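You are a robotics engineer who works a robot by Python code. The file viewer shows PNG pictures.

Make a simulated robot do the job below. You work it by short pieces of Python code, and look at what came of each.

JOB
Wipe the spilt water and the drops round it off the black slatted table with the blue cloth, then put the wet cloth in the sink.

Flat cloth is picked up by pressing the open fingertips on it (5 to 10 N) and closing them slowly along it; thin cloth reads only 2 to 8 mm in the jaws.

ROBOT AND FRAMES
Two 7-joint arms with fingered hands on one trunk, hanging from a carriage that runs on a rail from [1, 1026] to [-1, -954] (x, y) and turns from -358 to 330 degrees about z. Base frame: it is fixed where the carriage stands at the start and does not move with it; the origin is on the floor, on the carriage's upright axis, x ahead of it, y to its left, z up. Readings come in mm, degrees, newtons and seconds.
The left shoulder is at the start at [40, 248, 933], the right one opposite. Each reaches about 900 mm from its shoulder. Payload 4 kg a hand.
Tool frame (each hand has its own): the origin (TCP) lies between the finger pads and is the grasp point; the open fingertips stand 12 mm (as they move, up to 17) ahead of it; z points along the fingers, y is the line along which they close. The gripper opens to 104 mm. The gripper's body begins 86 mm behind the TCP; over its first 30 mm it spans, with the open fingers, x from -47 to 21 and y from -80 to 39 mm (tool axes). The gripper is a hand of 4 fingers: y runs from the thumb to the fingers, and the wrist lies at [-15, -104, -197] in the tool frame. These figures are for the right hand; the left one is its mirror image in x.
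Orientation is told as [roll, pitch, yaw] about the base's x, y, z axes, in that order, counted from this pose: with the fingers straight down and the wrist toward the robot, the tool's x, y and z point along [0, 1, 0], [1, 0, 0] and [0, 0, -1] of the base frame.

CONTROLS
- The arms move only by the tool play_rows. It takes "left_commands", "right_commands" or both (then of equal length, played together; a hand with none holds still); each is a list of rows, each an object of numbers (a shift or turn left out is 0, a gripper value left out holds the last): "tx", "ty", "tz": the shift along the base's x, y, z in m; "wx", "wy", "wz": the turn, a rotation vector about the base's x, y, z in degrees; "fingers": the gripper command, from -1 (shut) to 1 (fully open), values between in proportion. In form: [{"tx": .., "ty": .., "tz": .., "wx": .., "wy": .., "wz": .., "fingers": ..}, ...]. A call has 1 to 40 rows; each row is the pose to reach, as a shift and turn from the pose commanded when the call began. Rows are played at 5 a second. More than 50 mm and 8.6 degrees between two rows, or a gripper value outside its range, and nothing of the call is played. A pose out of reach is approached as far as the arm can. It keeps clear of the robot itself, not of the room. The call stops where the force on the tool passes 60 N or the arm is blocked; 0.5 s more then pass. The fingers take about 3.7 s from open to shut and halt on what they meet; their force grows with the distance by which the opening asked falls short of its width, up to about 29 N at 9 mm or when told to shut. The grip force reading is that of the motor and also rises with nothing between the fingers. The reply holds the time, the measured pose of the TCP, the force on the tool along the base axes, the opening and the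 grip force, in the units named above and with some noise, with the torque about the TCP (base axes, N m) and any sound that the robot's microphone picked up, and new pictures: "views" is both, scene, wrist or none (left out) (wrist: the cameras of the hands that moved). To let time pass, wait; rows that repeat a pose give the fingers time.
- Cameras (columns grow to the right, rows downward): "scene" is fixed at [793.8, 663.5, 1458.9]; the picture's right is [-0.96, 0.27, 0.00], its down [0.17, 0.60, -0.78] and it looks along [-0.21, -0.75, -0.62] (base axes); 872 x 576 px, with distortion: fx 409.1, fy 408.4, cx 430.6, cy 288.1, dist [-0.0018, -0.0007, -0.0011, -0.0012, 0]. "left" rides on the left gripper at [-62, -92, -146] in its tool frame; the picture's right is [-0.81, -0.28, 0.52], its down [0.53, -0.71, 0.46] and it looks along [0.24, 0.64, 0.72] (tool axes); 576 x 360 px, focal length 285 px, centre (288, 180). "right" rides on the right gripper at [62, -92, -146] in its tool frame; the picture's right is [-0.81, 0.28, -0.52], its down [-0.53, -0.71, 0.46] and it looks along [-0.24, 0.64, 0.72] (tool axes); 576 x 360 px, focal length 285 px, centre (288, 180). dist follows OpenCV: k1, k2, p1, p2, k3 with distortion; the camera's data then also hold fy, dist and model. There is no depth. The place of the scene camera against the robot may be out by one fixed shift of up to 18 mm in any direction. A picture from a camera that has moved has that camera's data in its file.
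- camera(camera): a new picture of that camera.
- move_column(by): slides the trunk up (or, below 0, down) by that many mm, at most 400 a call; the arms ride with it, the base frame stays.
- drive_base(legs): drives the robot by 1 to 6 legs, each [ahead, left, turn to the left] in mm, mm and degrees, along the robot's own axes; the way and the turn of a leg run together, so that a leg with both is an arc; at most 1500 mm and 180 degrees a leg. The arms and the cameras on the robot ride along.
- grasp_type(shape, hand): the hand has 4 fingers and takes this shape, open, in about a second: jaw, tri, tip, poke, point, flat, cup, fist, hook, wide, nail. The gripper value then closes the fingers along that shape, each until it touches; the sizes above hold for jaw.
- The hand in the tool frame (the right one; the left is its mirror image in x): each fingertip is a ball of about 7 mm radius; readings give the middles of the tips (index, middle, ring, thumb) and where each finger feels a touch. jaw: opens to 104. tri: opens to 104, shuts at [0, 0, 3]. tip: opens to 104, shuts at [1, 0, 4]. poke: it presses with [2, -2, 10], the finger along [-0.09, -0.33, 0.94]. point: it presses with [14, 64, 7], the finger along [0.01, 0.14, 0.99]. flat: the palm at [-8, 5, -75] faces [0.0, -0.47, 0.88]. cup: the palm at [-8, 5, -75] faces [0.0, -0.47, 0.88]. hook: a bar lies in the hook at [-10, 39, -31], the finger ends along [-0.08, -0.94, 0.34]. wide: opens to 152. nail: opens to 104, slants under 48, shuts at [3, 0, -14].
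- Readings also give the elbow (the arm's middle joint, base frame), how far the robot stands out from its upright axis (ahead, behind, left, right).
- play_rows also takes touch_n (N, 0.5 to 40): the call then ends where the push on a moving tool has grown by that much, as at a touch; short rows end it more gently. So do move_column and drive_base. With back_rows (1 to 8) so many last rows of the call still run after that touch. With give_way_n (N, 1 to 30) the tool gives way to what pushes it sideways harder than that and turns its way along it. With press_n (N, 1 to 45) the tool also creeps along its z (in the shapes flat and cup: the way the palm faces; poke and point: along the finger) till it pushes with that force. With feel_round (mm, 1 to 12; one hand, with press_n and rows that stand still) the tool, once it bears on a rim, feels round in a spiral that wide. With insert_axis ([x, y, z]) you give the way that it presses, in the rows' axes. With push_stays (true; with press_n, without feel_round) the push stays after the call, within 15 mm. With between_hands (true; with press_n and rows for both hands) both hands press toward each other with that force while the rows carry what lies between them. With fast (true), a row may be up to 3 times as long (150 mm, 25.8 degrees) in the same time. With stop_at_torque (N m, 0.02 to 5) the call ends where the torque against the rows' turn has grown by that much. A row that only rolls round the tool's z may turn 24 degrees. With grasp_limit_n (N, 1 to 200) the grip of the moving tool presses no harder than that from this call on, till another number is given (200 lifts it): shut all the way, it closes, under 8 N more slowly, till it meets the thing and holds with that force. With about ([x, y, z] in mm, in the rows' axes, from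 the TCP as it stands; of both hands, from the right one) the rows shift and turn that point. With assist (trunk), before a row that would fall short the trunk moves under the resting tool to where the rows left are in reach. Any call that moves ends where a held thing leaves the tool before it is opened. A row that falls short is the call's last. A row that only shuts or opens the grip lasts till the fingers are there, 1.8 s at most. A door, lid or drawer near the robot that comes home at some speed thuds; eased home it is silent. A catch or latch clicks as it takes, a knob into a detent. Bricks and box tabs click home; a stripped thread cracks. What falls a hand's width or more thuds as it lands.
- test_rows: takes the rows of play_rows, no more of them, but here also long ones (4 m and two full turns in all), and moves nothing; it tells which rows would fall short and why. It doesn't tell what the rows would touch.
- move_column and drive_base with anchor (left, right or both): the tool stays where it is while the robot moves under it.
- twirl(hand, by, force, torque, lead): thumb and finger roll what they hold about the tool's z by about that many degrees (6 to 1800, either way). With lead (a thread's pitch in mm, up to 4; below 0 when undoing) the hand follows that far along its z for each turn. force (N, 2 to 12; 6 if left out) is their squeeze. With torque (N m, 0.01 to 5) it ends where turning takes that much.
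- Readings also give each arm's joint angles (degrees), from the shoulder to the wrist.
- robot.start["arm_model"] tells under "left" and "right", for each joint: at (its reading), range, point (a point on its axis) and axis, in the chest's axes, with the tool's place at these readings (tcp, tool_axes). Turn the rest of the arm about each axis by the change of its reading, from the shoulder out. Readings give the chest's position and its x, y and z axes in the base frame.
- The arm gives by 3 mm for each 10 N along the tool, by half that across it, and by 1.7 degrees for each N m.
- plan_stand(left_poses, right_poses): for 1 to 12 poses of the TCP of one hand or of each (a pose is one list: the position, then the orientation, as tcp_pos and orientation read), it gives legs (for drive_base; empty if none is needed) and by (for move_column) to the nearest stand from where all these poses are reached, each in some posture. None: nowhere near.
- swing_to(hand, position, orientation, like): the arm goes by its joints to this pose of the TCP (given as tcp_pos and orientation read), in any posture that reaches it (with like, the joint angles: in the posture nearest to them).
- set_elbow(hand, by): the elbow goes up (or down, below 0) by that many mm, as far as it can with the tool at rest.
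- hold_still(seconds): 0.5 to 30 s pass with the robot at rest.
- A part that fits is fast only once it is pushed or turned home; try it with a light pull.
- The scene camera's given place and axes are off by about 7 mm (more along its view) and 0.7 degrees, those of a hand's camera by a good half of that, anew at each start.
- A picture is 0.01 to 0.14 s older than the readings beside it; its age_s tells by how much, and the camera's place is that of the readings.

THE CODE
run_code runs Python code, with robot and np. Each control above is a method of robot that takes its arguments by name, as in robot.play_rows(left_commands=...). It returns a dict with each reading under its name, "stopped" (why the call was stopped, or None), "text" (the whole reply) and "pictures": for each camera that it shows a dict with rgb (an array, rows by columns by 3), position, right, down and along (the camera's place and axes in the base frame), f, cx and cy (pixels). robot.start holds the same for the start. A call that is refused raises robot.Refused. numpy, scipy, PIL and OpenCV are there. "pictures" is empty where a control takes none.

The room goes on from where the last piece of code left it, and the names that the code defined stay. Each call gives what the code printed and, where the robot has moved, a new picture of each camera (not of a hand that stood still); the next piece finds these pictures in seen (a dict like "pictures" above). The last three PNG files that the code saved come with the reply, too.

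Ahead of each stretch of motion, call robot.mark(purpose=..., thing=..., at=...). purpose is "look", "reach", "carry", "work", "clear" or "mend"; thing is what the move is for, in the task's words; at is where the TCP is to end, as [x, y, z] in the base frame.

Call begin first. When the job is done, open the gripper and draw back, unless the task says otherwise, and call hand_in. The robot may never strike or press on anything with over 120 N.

Request:
begin()

```text
The code runs in /workdir/runs/start0.
time: 0.0
left_tcp_pos: [599.7, 186.3, 1149.3]
left_orientation: [0.0, 0.0, 0.0]
left_force: [-0.2, 0.7, -0.4]
left_moment: [0.0, 0.01, -0.01]
left_gripper_width: 103.5
left_grasp_force: 0.1
left_shape: jaw
left_fingertips: [[-6.0, 58.2, 2.8], [10.6, 59.1, 4.0], [27.0, 59.6, 0.4], [-0.1, -59.1, 2.1]]
left_joint angles: [109.1, 16.9, -40.9, 59.9, 49.7, -115.2, 26.0]
left_elbow: [331.6, 322.7, 1056.5]
right_tcp_pos: [458.7, -296.8, 1130.2]
right_orientation: [0.1, 0.0, -0.1]
right_force: [0.2, 0.6, -0.3]
right_moment: [0.01, 0.01, -0.02]
right_gripper_width: 103.7
right_grasp_force: 0.1
right_shape: jaw
right_fingertips: [[5.9, 57.8, 3.2], [-11.3, 59.3, 3.4], [-28.0, 59.0, 0.5], [-0.1, -59.7, 2.2]]
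right_joint angles: [117.0, 52.0, -57.2, 93.6, 84.9, -115.2, 38.7]
right_elbow: [229.0, -489.1, 1046.3]
trunk travel left (down, up): [-55.0, 708.0]
robot x, y, heading: [1.7, -4.5, -0.2]
stands out: [675.0, 94.0, 404.0, 568.0]
chest position: [0.2, 0.1, 933.6]
chest axes: [[1.0, 0.0, 0.0], [0.0, 1.0, 0.0], [0.0, 0.0, 1.0]]
at 0 s; pictures: scene, right, left
```

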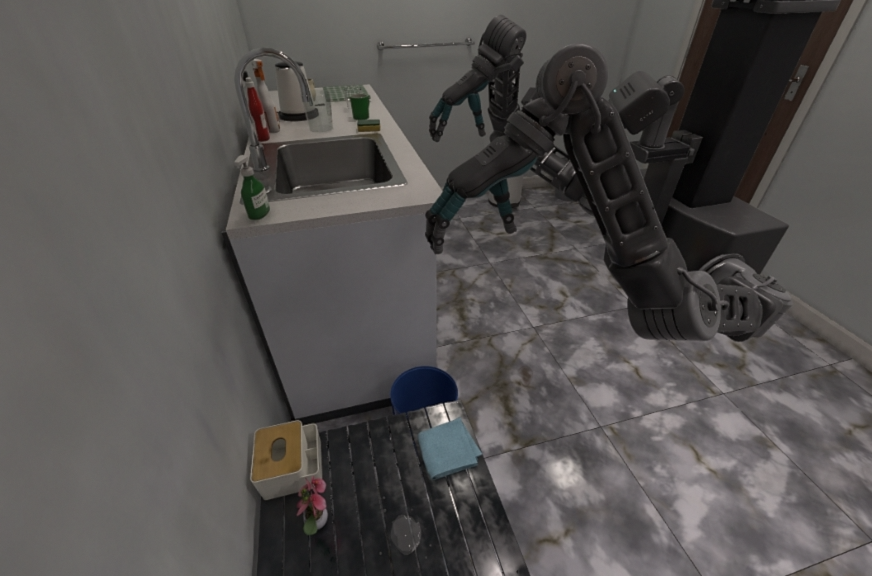

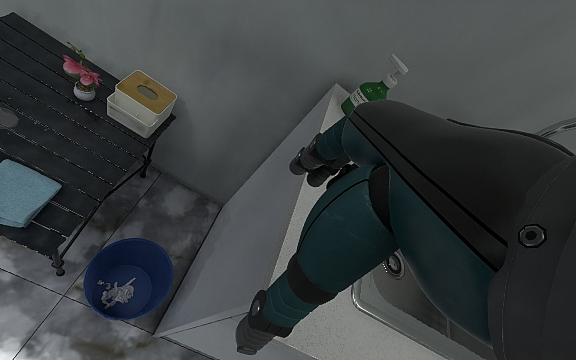

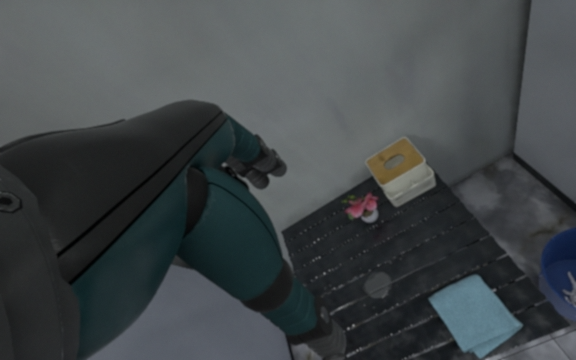

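```python
from PIL import Image
import cv2
S=robot.start
print(S.keys())
P0=S['pictures']
for k,v in P0.items():
    print(k,{a:b for a,b in v.items() if a!='rgb'})
def crop(p,box,s,name):
    im=Image.fromarray(p['rgb']).crop(box); im=im.resize((im.width*s,im.height*s),Image.BICUBIC); im.save(name)
crop(P0['scene'],(230,380,560,576),4,'a.png')
crop(P0['left'],(270,120,576,360),4,'b.png')
crop(P0['right'],(0,0,220,300),4,'c.png')
print(S['arm_model'])
```

```text
dict_keys(['stopped', 'text', 'time', 'left_tcp_pos', 'left_orientation', 'left_force', 'left_moment', 'left_gripper_width', 'left_grasp_force', 'left_shape', 'left_fingertips', 'left_joint angles', 'left_elbow', 'right_tcp_pos', 'right_orientation', 'right_force', 'right_moment', 'right_gripper_width', 'right_grasp_force', 'right_shape', 'right_fingertips', 'right_joint angles', 'right_elbow', 'trunk travel left (down, up)', 'robot x, y, heading', 'stands out', 'chest position', 'chest axes', 'pictures', 'arm_model'])
scene {'position': array([ 793.8,  663.5, 1458.9]), 'right': array([-0.9635,  0.2678,  0.    ]), 'down': array([ 0.1668,  0.6001, -0.7823]), 'along': array([-0.2095, -0.7538, -0.6229]), 'f': 409.1, 'cx': 430.6, 'cy': 288.1, 'fy': 408.4, 'dist': array([-0.0018, -0.0007, -0.0011, -0.0012,  0.    ]), 'model': 'radial', 'age_s': 0.059}
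right {'position': array([ 367.3, -234.5, 1276.2]), 'right': array([ 0.2742, -0.811 ,  0.5168]), 'down': array([-0.7135, -0.5318, -0.4561]), 'along': array([ 0.6447, -0.2438, -0.7245]), 'f': 285.2, 'cx': 288.0, 'cy': 180.0, 'age_s': 0.043}
left {'position': array([ 507.2,  124.5, 1295.4]), 'right': array([-0.2764, -0.8104, -0.5165]), 'down': array([-0.7136,  0.533 , -0.4545]), 'along': array([ 0.6437,  0.2429, -0.7257]), 'f': 285.2, 'cx': 288.0, 'cy': 180.0, 'age_s': 0.019}
{'left': {'at': [109.12, 16.89, -40.87, 59.92, 49.68, -115.17, 25.96], 'range': [[-66.0, 170.0], [-23.0, 147.0], [-147.0, 147.0], [2.0, 144.0], [-164.0, 164.0], [-115.0, 115.0], [-172.0, 172.0]], 'point': [[40.0, 176.5, 0.0], [40.0, 248.3, 0.0], [128.0, 276.5, 30.5], [331.2, 323.3, 125.6], [400.7, 296.1, 215.3], [494.9, 201.4, 413.5], [528.0, 201.4, 369.6]], 'axis': [[0.0, -1.0, 0.0], [-0.3276, 0.0, 0.9448], [-0.9041, -0.2905, -0.3134], [0.4219, -0.7236, -0.5462], [-0.3942, 0.3962, -0.8293], [-0.3496, -0.8991, -0.2634], [-0.6016, -0.0001, 0.7988]], 'slides': [False, False, False, False, False, False, False], 'tcp': [599.3, 186.4, 216.2], 'tool_axes': [[-0.0001, 1.0, 0.0], [1.0, 0.0001, -0.0002], [-0.0002, 0.0, -1.0]]}, 'right': {'at': [117.02, 51.97, -57.16, 93.59, 84.91, -115.17, 38.71], 'range': [[-66.0, 170.0], [-23.0, 147.0], [-147.0, 147.0], [2.0, 144.0], [-164.0, 164.0], [-115.0, 115.0], [-172.0, 172.0]], 'point': [[40.0, -176.5, 0.0], [40.0, -248.3, 0.0], [93.4, -324.9, 27.3], [228.6, -487.9, 114.9], [280.8, -447.4, 211.1], [354.5, -312.2, 393.8], [387.6, -312.2, 349.9]], 'axis': [[0.0, -1.0, 0.0], [0.4542, 0.0, -0.8909], [0.5489, -0.7877, 0.2799], [-0.7622, -0.3341, 0.5545], [0.3082, 0.566, 0.7646], [0.4994, -0.7804, 0.3763], [0.6018, -0.0001, -0.7987]], 'slides': [False, False, False, False,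 False, False, False], 'tcp': [458.9, -297.2, 196.6], 'tool_axes': [[0.0001, 1.0, 0.0], [1.0, -0.0001, 0.0], [0.0, 0.0, -1.0]]}}
at 0 s; pictures: a.png, b.png, c.png
```

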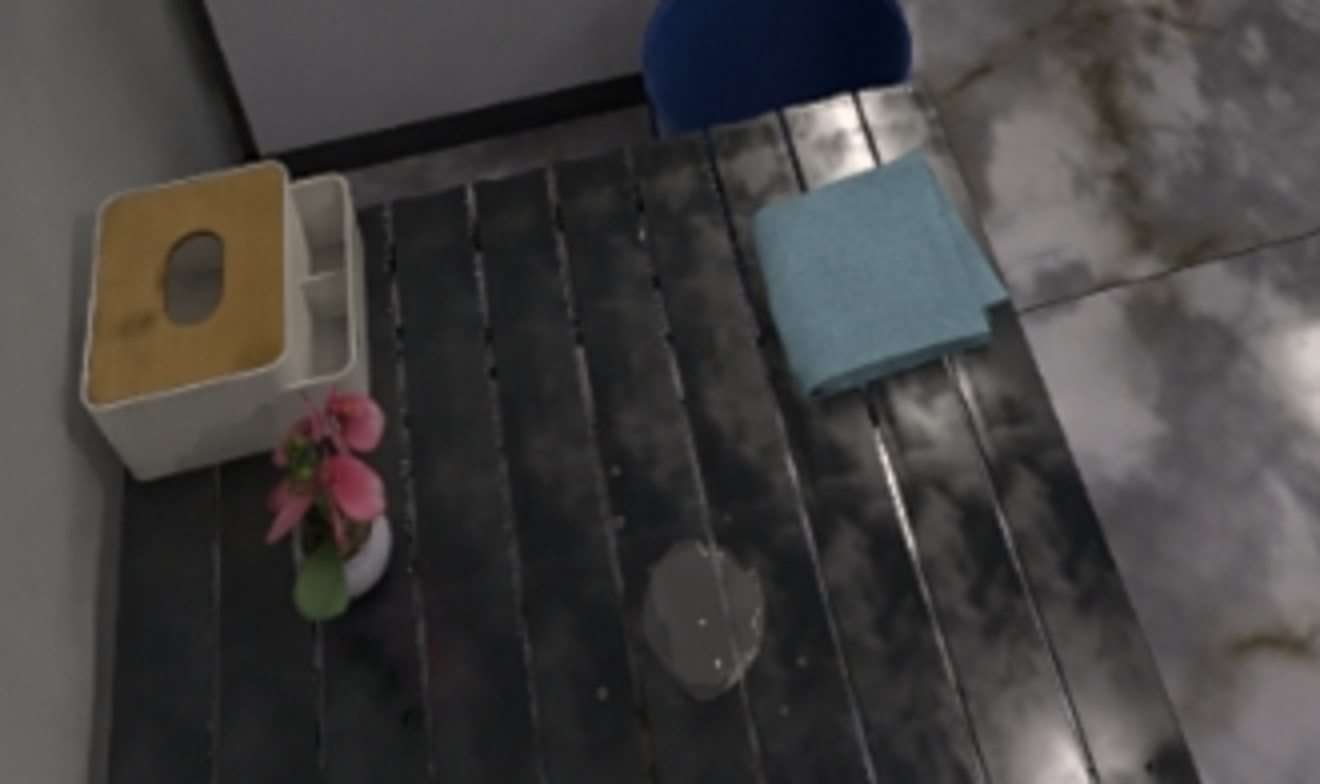

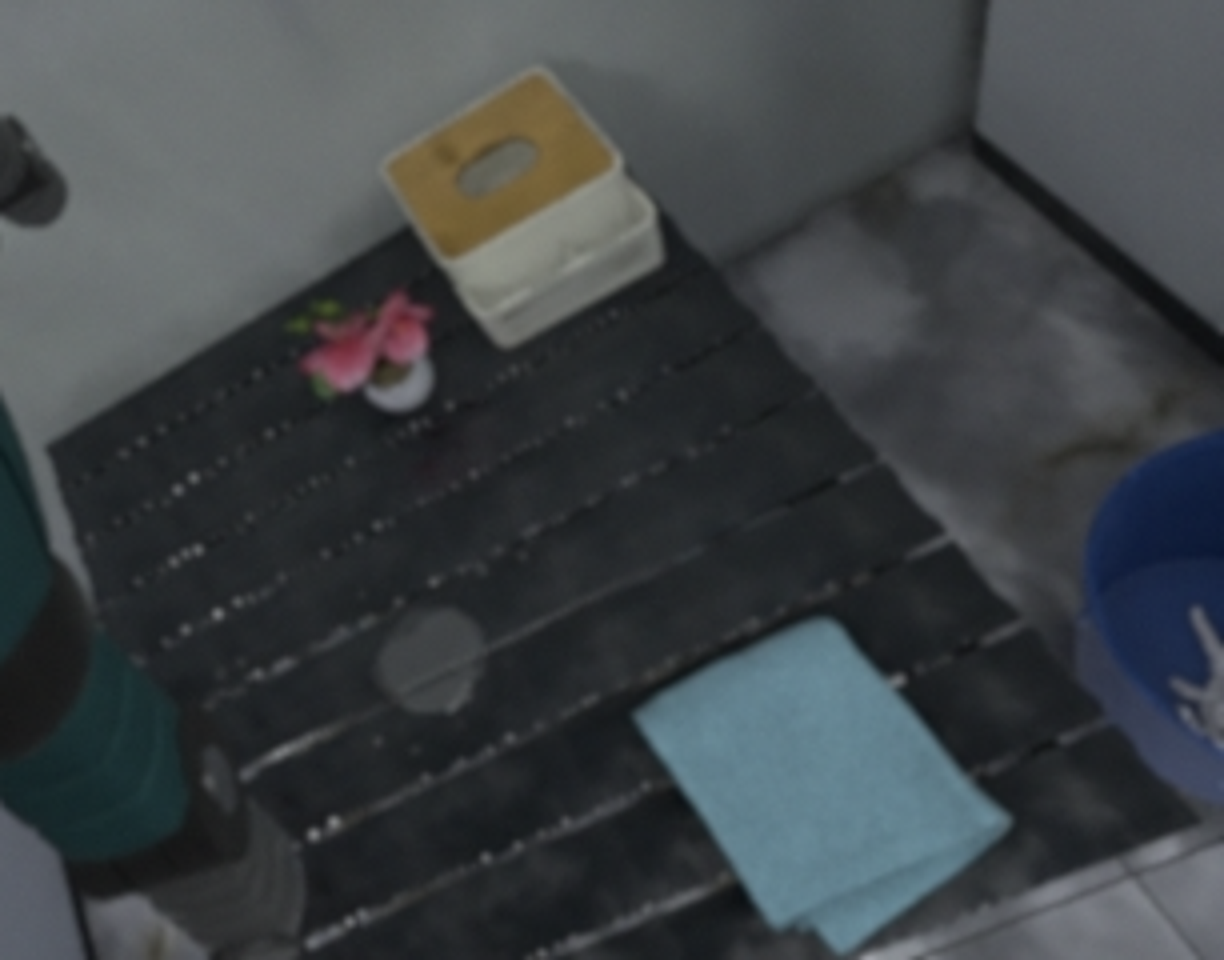

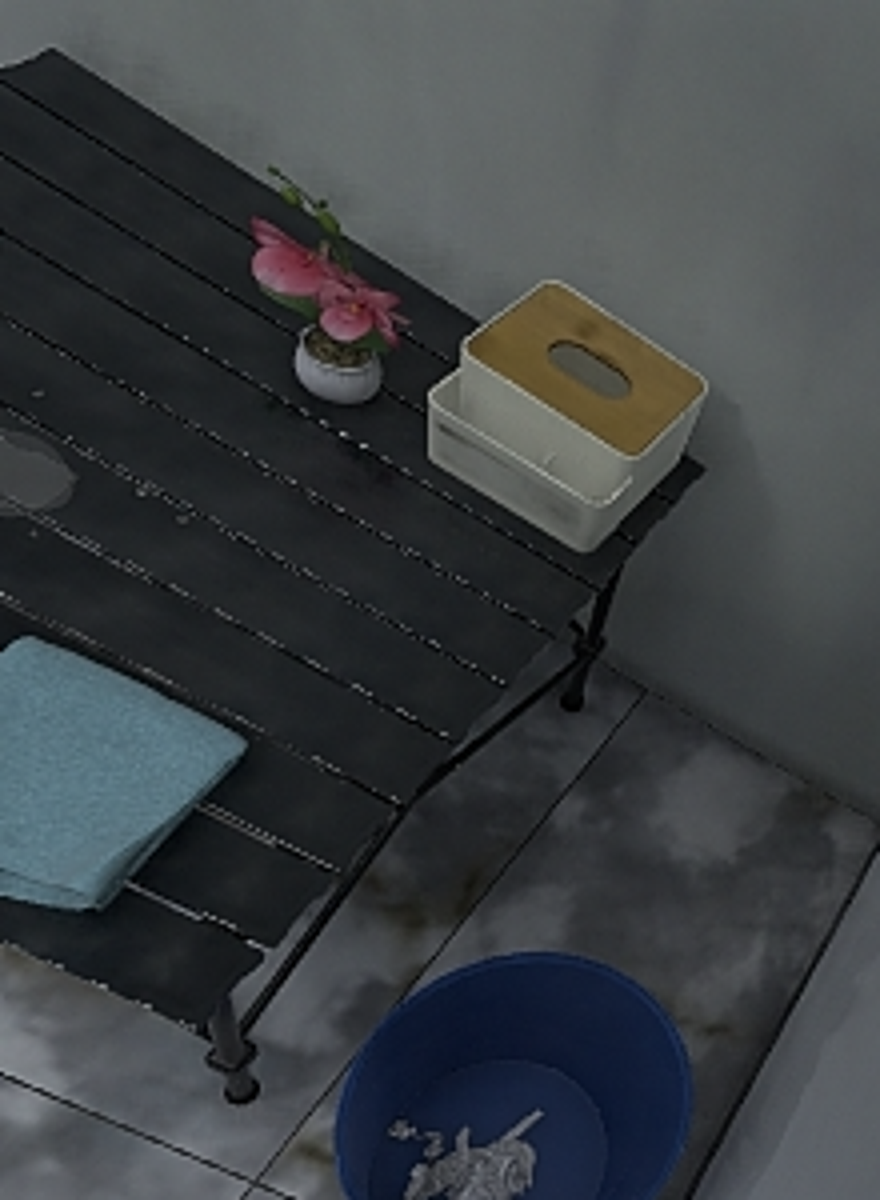

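```python
def ray(p,u,v):
    x=(u-p['cx'])/p['f']; y=(v-p['cy'])/p.get('fy',p['f'])
    if 'dist' in p:
        K=np.array([[p['f'],0,p['cx']],[0,p['fy'],p['cy']],[0,0,1]])
        x,y=cv2.undistortPoints(np.array([[[u,v]]],float),K,np.array(p['dist']))[0,0]
    d=p['along']+x*p['right']+y*p['down']; return np.array(p['position'],float),d/np.linalg.norm(d)
def tri(*rs):
    A=np.zeros((3,3));b=np.zeros(3)
    for o,d in rs:
        M=np.eye(3)-np.outer(d,d);A+=M;b+=M@o
    X=np.linalg.solve(A,b)
    return X.round(1),[round(float(np.linalg.norm(np.cross(X-o,d))),1) for o,d in rs]
def onz(r,z):
    o,d=r; return (o+d*(z-o[2])/d[2]).round(1)
def proj(p,X):
    q=np.array(X,float)-p['position']; z=q@p['along']
    return np.stack([p['cx']+p['f']*(q@p['right'])/z,p['cy']+p.get('fy',p['f'])*(q@p['down'])/z],-1)
s=lambda u,v:ray(P0['scene'],230+u/4-.5,380+v/4-.5)
l=lambda u,v:ray(P0['left'],270+u/4-.5,120+v/4-.5)
r=lambda u,v:ray(P0['right'],u/4-.5,v/4-.5)
for n,a,b,c in [('A',(755,215),(828,617),(247,742)),('B',(922,152),(1012,822),(100,907)),('D',(808,392),(634,712),(25,636)),('tabcorner',(918,84),(1200,820),(205,1028)),('boxhole',(194,277),(497,167),(590,370)),('boxcorner',(283,162),(622,160),(637,458)),('boxc2',(85,405),(383,168),(550,280))]:
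    print(n,tri(s(*a),l(*b),r(*c)),tri(l(*b),r(*c)),tri(s(*a),r(*c)),tri(s(*a),l(*b)))
print('puddle',tri(s(703,618),l(431,660)))
print('C',tri(s(988,335),l(778,928)),tri(s(1008,297),l(843,952)))
print('far +y',tri(l(47,447),r(52,48)))
print('drops',tri(s(616,470),r(183,519)),tri(s(619,521),r(143,491)),tri(s(602,693),r(38,394)),tri(s(728,518),r(34,533)))
crop(P0['scene'],(210,40,470,250),4,'a.png')
```

```text
A (array([662.5,  47. , 453. ]), [5.7, 4.1, 2.9]) (array([662.1,  44.1, 462.8]), [0.1, 0.1]) (array([661.9,  49.2, 452.7]), [4.0, 4.0]) (array([661.3,  44.9, 446.7]), [4.5, 4.5])
B (array([539.2,  34.8, 459. ]), [6.3, 2.6, 4.7]) (array([540.9,  32.3, 465.8]), [1.6, 1.6]) (array([539.1,  36.4, 458.9]), [5.3, 5.3]) (array([536.4,  33.7, 454. ]), [4.0, 4.0])
D (array([659.6, 175.4, 451. ]), [4.5, 4.8, 1.5]) (array([658.7, 171.3, 461. ]), [1.7, 1.7]) (array([658.5, 177.7, 451. ]), [2.3, 2.3]) (array([659.4, 173.8, 445.5]), [4.3, 4.3])
tabcorner (array([513.1, -42.5, 426.1]), [5.1, 3.1, 4.1]) (array([514.1, -44.3, 436.1]), [1.5, 1.5]) (array([513.4, -40.7, 425.7]), [4.3, 4.3]) (array([510.1, -45.7, 418. ]), [3.1, 3.1])
boxhole (array([1009.5,   48. ,  535.4]), [3.1, 3.0, 1.3]) (array([1005.4,   46.2,  542.8]), [0.6, 0.6]) (array([1009.1,   49.7,  535.1]), [1.8, 1.8]) (array([1010.6,   46.4,  531.7]), [2.8, 2.8])
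boxcorner (array([957.3, -20.9, 537.6]), [6.1, 3.8, 2.7]) (array([955.7, -22.8, 544.3]), [0.2, 0.2]) (array([956.7, -19.2, 536.7]), [4.3, 4.3]) (array([957.2, -21.8, 534.3]), [4.8, 4.8])
boxc2 (array([1065.5,  116.4,  536.9]), [0.9, 2.1, 1.4]) (array([1059.5,  114.6,  544. ]), [0.4, 0.4]) (array([1065.5,  117.8,  537.3]), [0.2, 0.2]) (array([1067.4,  114.6,  533. ]), [0.6, 0.6])
puddle (array([749. , 277.7, 426.7]), [2.2, 2.2])
C (array([533.8, 166.8, 438.3]), [2.4, 2.4]) (array([512.4, 144.2, 436.9]), [3.6, 3.6])
far +y (array([1062.2,  505.4,  449.3]), [0.4, 0.4])
drops (array([782.5, 185.9, 436.3]), [2.2, 2.2]) (array([786.2, 215.5, 435.6]), [2.3, 2.3]) (array([811.1, 303.6, 435.1]), [1.4, 1.4]) (array([723.4, 231.6, 436.4]), [2.6, 2.6])
at 0 s; pictures: a.png
```

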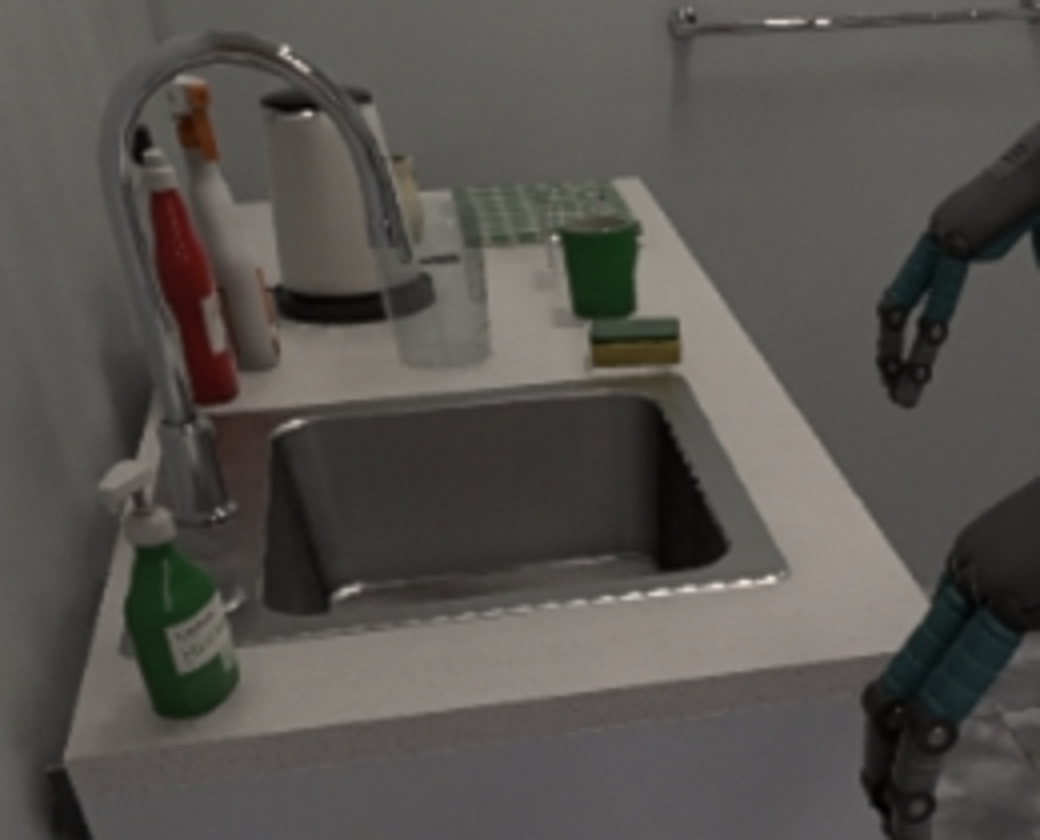

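```python
def avgpic(cam,n=8):
    ps=[robot.camera(camera=cam)['pictures'][cam] for _ in range(n)]
    p=dict(ps[-1]); p['rgb']=np.mean([q['rgb'].astype(np.float32) for q in ps],0); return p
def ortho(p,z,xr=(480,1080),yr=(-80,540),sc=2,gain=2.0,grid=True,name=None):
    # picture: up = +x, left = +y
    xs=np.arange(xr[1],xr[0],-1/sc); ys=np.arange(yr[1],yr[0],-1/sc)
    Y,X=np.meshgrid(ys,xs); W=np.stack([X,Y,np.full_like(X,z)],-1)
    q=W-p['position']; zz=q@p['along']; a=q@p['right']/zz; b=q@p['down']/zz
    if 'dist' in p:
        k1,k2,p1,p2,k3=p['dist']; r2=a*a+b*b; f=1+k1*r2+k2*r2*r2
        a,b=a*f+2*p1*a*b+p2*(r2+2*a*a),b*f+p1*(r2+2*b*b)+2*p2*a*b
    u=p['cx']+p['f']*a; v=p['cy']+p.get('fy',p['f'])*b
    u[zz<1]=-10
    im=cv2.remap(p['rgb'].astype(np.float32),u.astype(np.float32),v.astype(np.float32),cv2.INTER_CUBIC)
    im=np.clip(im*gain,0,255).astype(np.uint8).copy()
    if grid:
        for x in range(int(np.ceil(xr[0]/50)*50),xr[1],50):
            rr=int((xr[1]-x)*sc); cv2.line(im,(0,rr),(12,rr),(255,255,0),1); cv2.putText(im,str(x),(14,rr+4),0,.4,(255,255,0))
        for y in range(int(np.ceil(yr[0]/50)*50),yr[1],50):
            c=int((yr[1]-y)*sc); cv2.line(im,(c,0),(c,12),(255,255,0),1); cv2.putText(im,str(y),(c-12,24),0,.4,(255,255,0))
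    if name: Image.fromarray(im).save(name)
    return im
A0={c:avgpic(c) for c in ['scene','left','right']}
for c,n in zip(A0,'abc'): ortho(A0[c],{'scene':436,'left':445,'right':440}[c],xr=(480,980),yr=(-20,480),name=n+'.png')
sc_=lambda u,v:ray(P0['scene'],210+u/4-.5,40+v/4-.5)
print(tri(sc_(66,762),ray(P0['right'],337,83.5)))
print(tri(sc_(140,497),ray(P0['right'],395,73)))
```

```text
(array([1062.3, -384.4,  912.5]), [5.0, 5.0])
(array([ 979.8, -444.4, 1057.4]), [1.9, 1.9])
at 0 s; pictures: a.png, b.png, c.png
```

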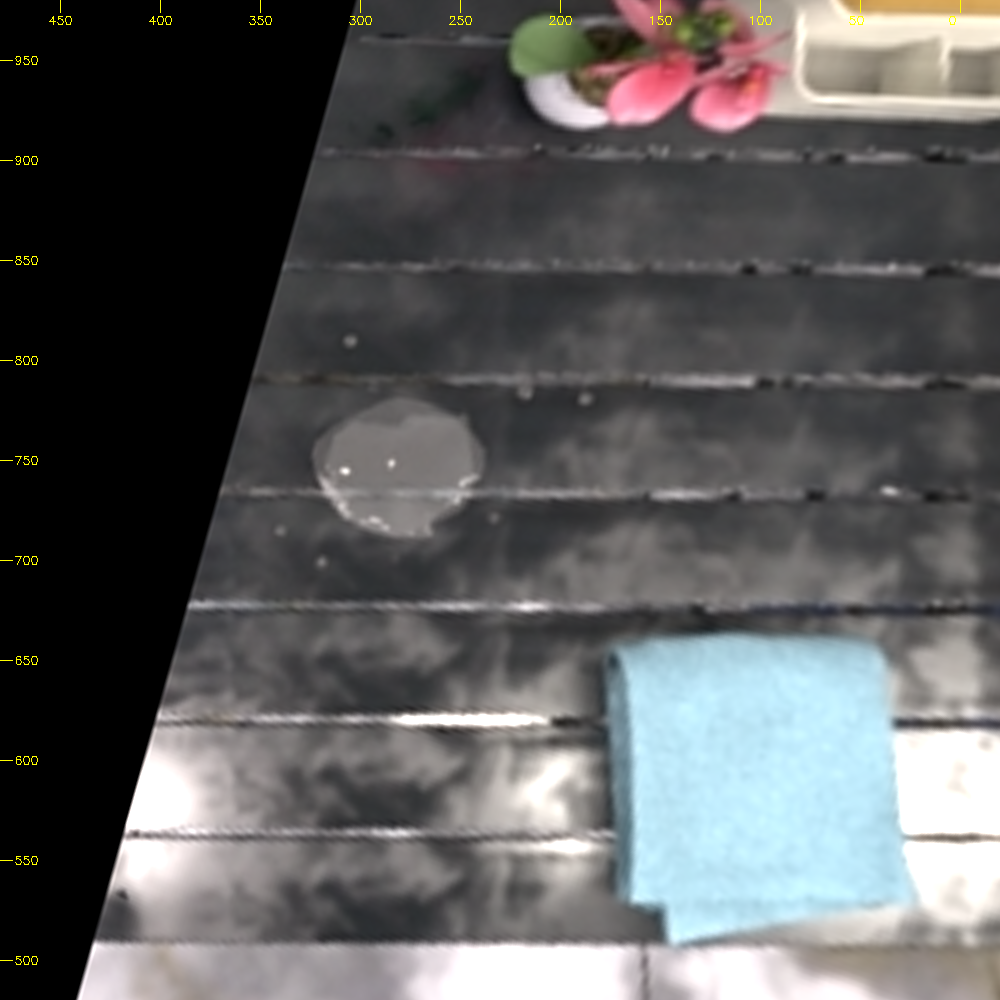

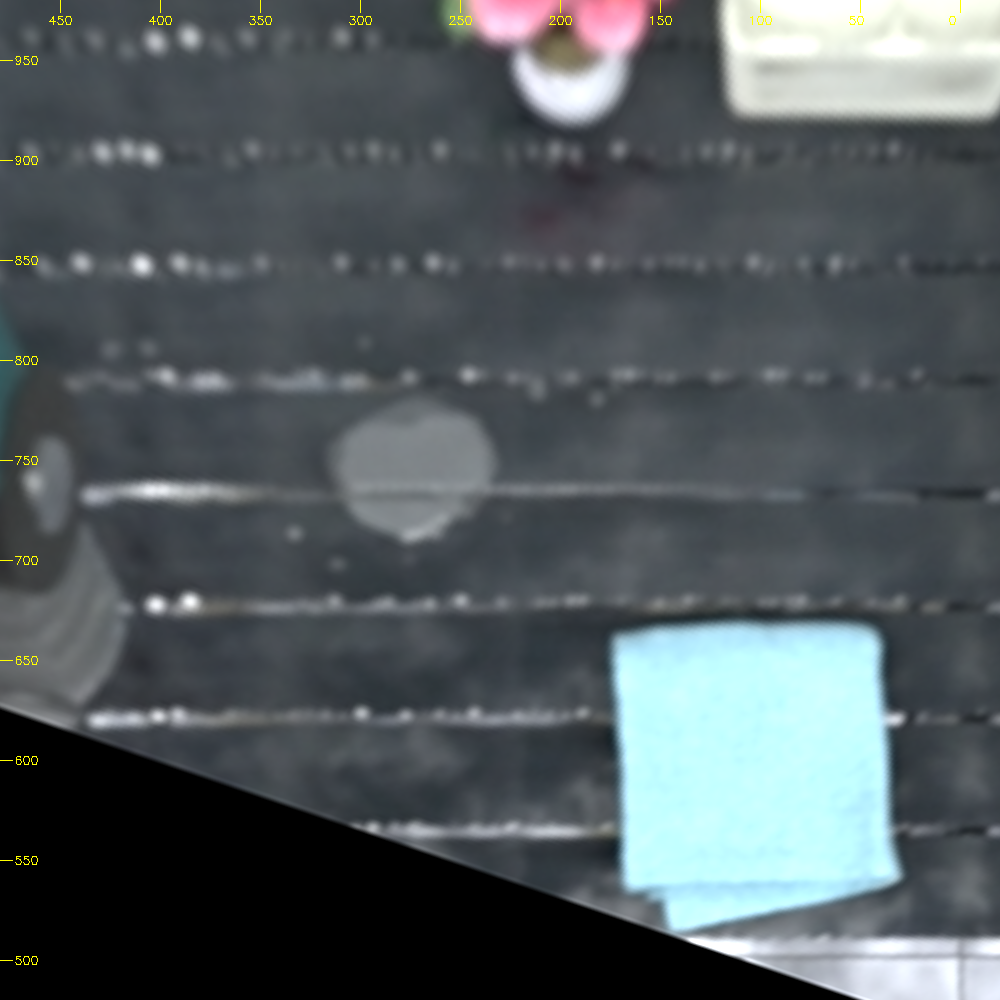

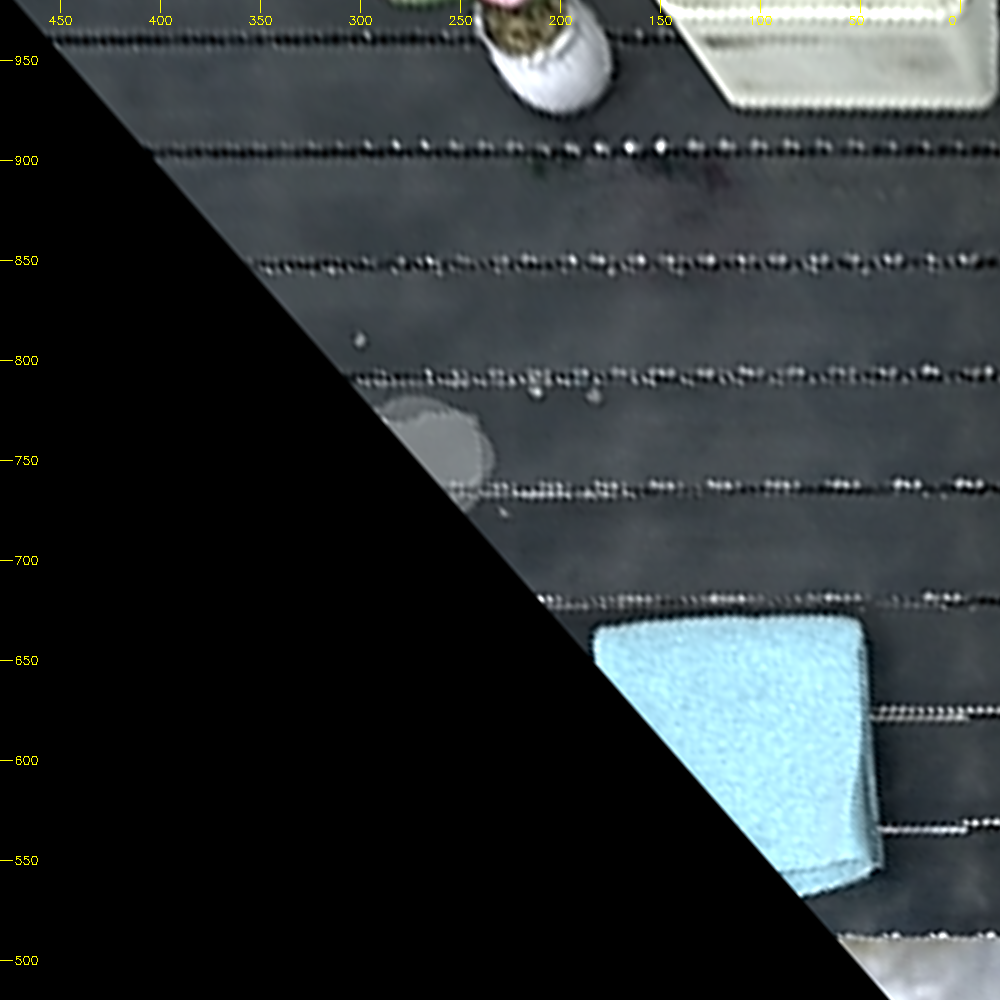

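```python
for poses in ([[600,100,445,0,0,0]],[[600,100,445,0,0,0],[830,300,440,0,0,0],[800,170,440,0,0,0],[700,350,440,0,0,0]],[[600,100,445,0,0,0],[830,300,440,0,0,0],[800,170,440,0,0,0],[820,425,440,0,0,10]]):
    print(robot.plan_stand(left_poses=poses)['text'])
for n,uv in dict(sink_farwall=(272,428),sink_farfront=(665,392),sink_nearfront=(738,565),sink_nearwall=(262,615),cnt_nearwall=(66,762),cnt_farfront=(638,178),cnt_front=(925,600),cnt_near=(900,652),tap=(200,515),soap=(195,700),sponge=(635,365),glass=(445,355)).items():
    print(n,onz(sc_(*uv),905),onz(sc_(*uv),915))
for uv in [(352,290),(266,300),(297,185),(362,285),(400,335)]:
    print(uv,onz(ray(P0['right'],*uv),905),onz(ray(P0['right'],*uv),915))
Image.fromarray(np.clip(A0['right']['rgb']*1.6,0,255).astype(np.uint8)).resize((1440,900),Image.BICUBIC).save('a.png')
Image.fromarray(np.clip(A0['left']['rgb']*1.6,0,255).astype(np.uint8)).resize((1440,900),Image.BICUBIC).save('b.png')
Image.fromarray(np.clip(A0['scene']['rgb']*1.5,0,255).astype(np.uint8)).resize((1744,1152),Image.BICUBIC).save('c.png')
```

```text
legs: [[-0.1, -76.1, 0.0]]
by: 0.0
legs: [[0.1, 73.9, 0.0], [0.0, 0.0, -60.0]]
by: 0.0
legs: [[0.2, 150.4, 0.0], [0.0, 0.0, -60.0]]
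by: 0.0
sink_farwall [  939.5 -1005.9   905. ] [ 936.9 -975.8  915. ]
sink_farfront [  558.8 -1008.5   905. ] [ 563.1 -978.3  915. ]
sink_nearfront [ 571.9 -577.5  905. ] [ 575.9 -555.1  915. ]
sink_nearwall [ 941.4 -584.1  905. ] [ 938.8 -561.6  915. ]
cnt_nearwall [1062.  -388.8  905. ] [1057.2 -369.8  915. ]
cnt_farfront [  441.  -1941.1   905. ] [  447.4 -1894.1   915. ]
cnt_front [ 444.6 -474.5  905. ] [ 450.9 -453.9  915. ]
cnt_near [ 487.7 -394.7  905. ] [ 493.2 -375.6  915. ]
tap [ 996.2 -801.2  905. ] [ 992.5 -774.7  915. ]
soap [ 984.2 -455.6  905. ] [ 980.8 -435.4  915. ]
sponge [  575.  -1100.9   905. ] [  578.9 -1069.1   915. ]
glass [  765.  -1187.4   905. ] [  765.5 -1154.    915. ]
(352, 290) [ 571.3 -533.   905. ] [ 565.8 -525.   915. ]
(266, 300) [ 492.8 -391.7  905. ] [ 489.4 -387.5  915. ]
(297, 185) [ 699.4 -379.   905. ] [ 690.5 -375.1  915. ]
(362, 285) [ 589.1 -552.7  905. ] [ 583.1 -544.1  915. ]
(400, 335) [ 543.2 -645.2  905. ] [ 538.5 -634.1  915. ]
at 0 s; pictures: scene, a.png, b.png, c.png
```

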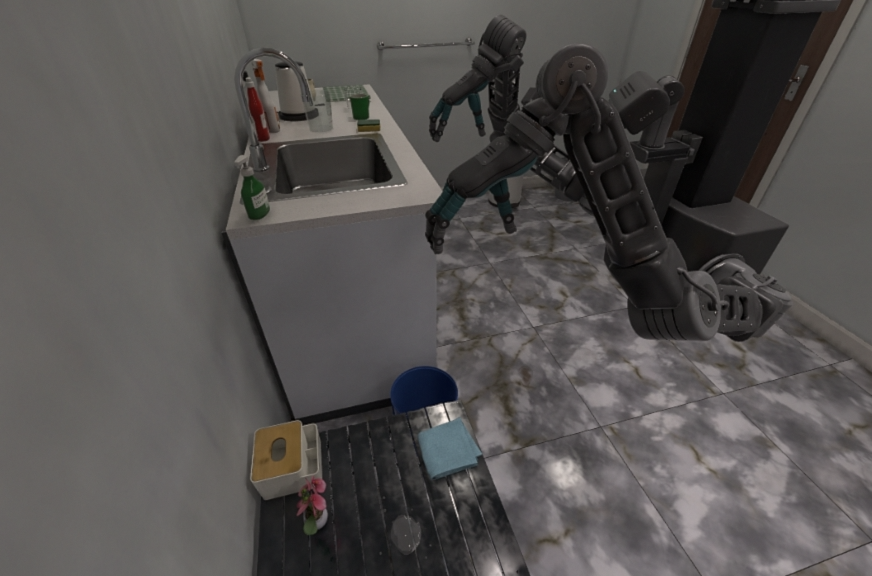

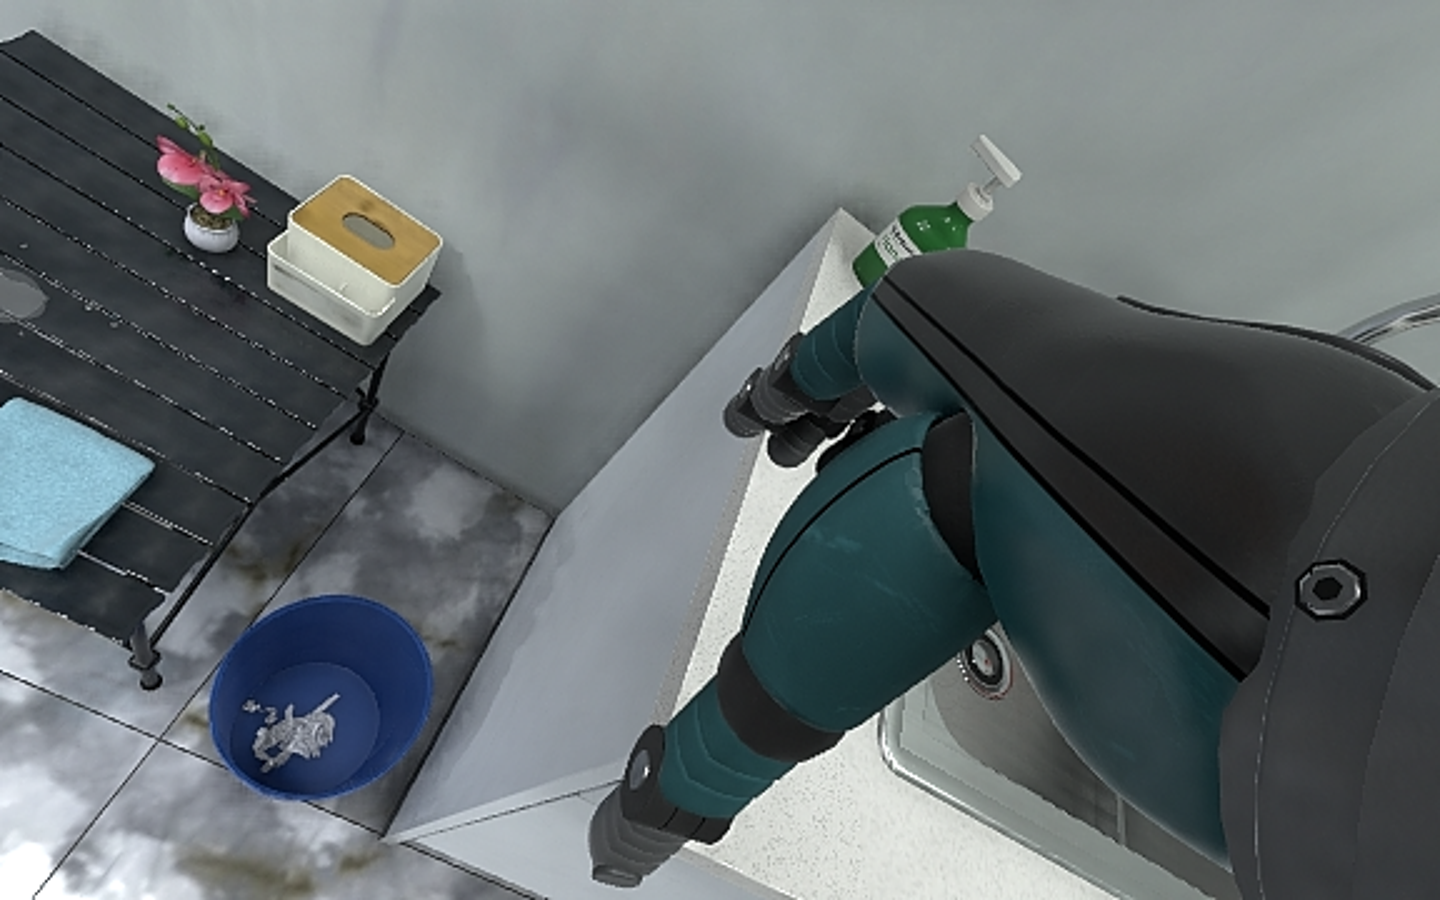

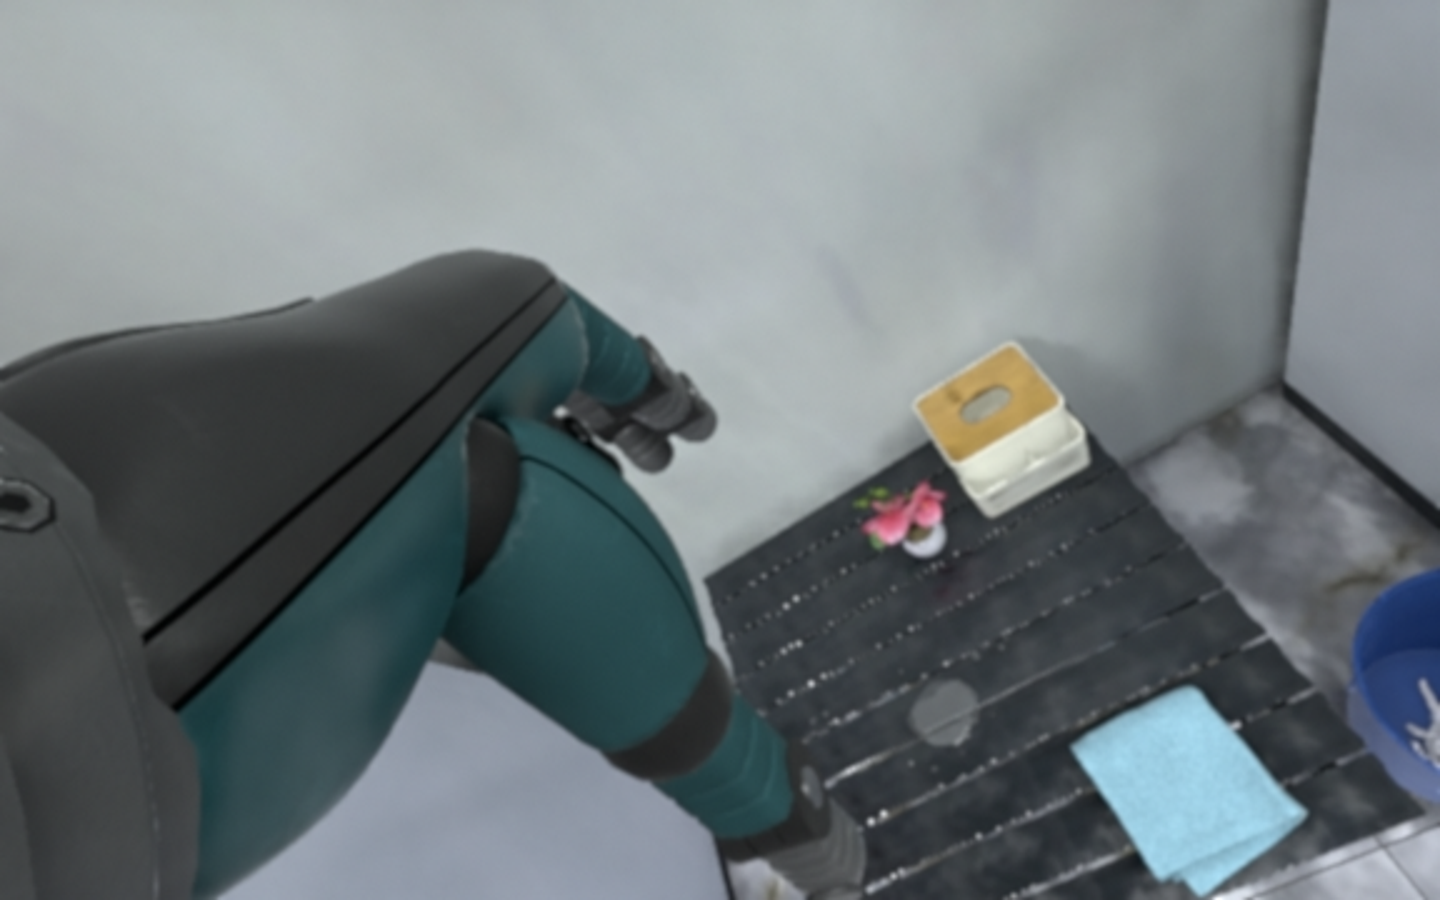

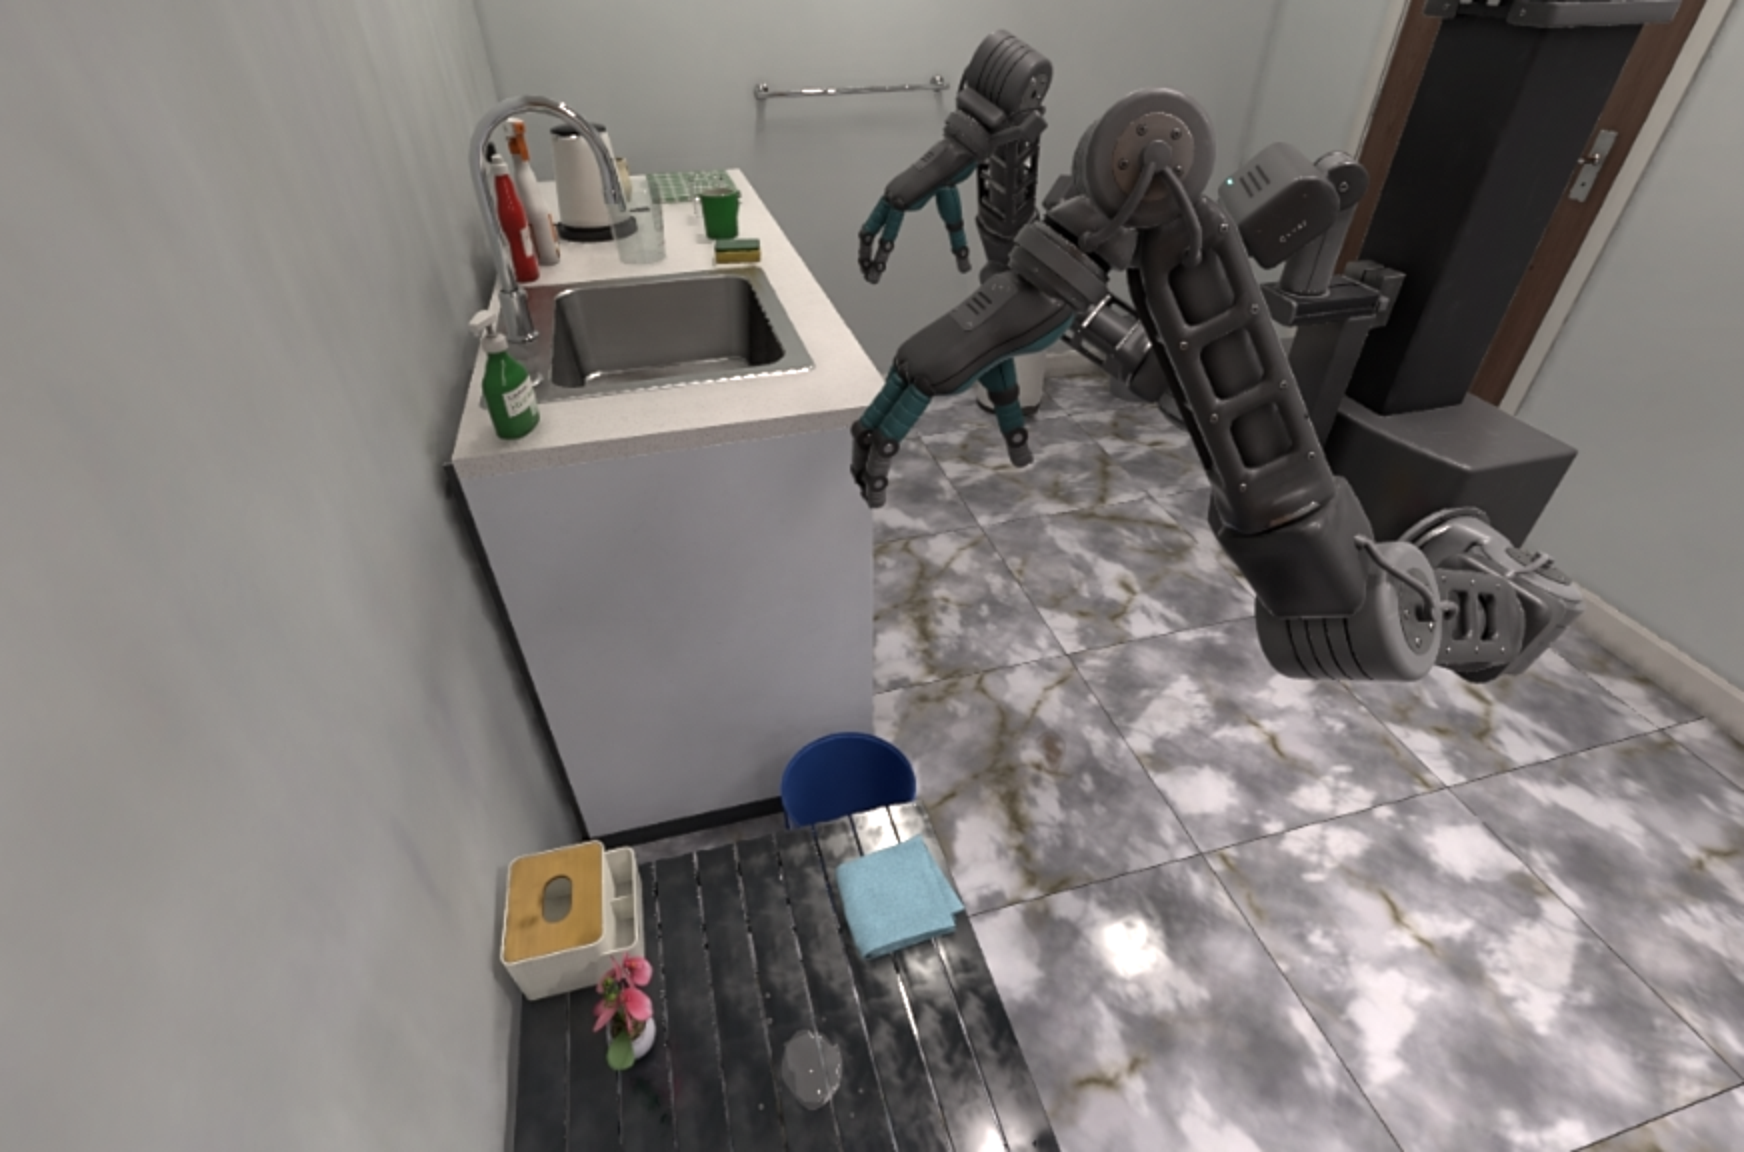

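```python
robot.mark(purpose='reach',thing='blue cloth',at=[600,105,460])
R=robot.drive_base(legs=[[0,135,0]])
print(R['text'])
A1={c:avgpic(c) for c in ['left','right']}
ortho(A1['right'],440,xr=(480,980),yr=(20,520),name='a.png',gain=2.5)
ortho(A1['left'],445,xr=(480,980),yr=(20,520),name='b.png',gain=2.5);
```

```text
time: 1.9
left_tcp_pos: [599.5, 324.0, 1148.7]
left_orientation: [0.0, 0.0, -0.1]
left_force: [-0.3, 0.3, 0.6]
left_moment: [0.01, 0.02, -0.01]
left_gripper_width: 103.5
left_grasp_force: 0.1
left_shape: jaw
left_fingertips: [[-6.0, 58.2, 2.8], [10.6, 59.1, 4.0], [27.0, 59.6, 0.4], [-0.1, -59.1, 2.1]]
left_joint angles: [109.1, 16.9, -40.9, 59.9, 49.7, -115.2, 26.0]
left_elbow: [331.8, 458.8, 1056.8]
right_tcp_pos: [458.9, -160.0, 1130.7]
right_orientation: [0.1, 0.0, -0.2]
right_force: [0.4, 0.4, 0.7]
right_moment: [0.01, -0.01, -0.02]
right_gripper_width: 103.7
right_grasp_force: 0.1
right_shape: jaw
right_fingertips: [[5.9, 57.8, 3.2], [-11.3, 59.3, 3.4], [-28.0, 59.0, 0.5], [-0.1, -59.7, 2.2]]
right_joint angles: [117.0, 52.0, -57.2, 93.6, 84.9, -115.2, 38.7]
right_elbow: [228.5, -354.1, 1049.2]
trunk travel left (down, up): [-55.0, 708.0]
robot x, y, heading: [2.0, 138.0, -0.2]
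stands out: [675.0, 94.0, 403.0, 569.0]
chest position: [0.1, 138.0, 934.5]
chest axes: [[1.0, -0.0016, 0.0], [0.0016, 1.0, -0.0006], [0.0, 0.0006, 1.0]]
at 2 s; pictures: scene, right, left, a.png, b.png
```

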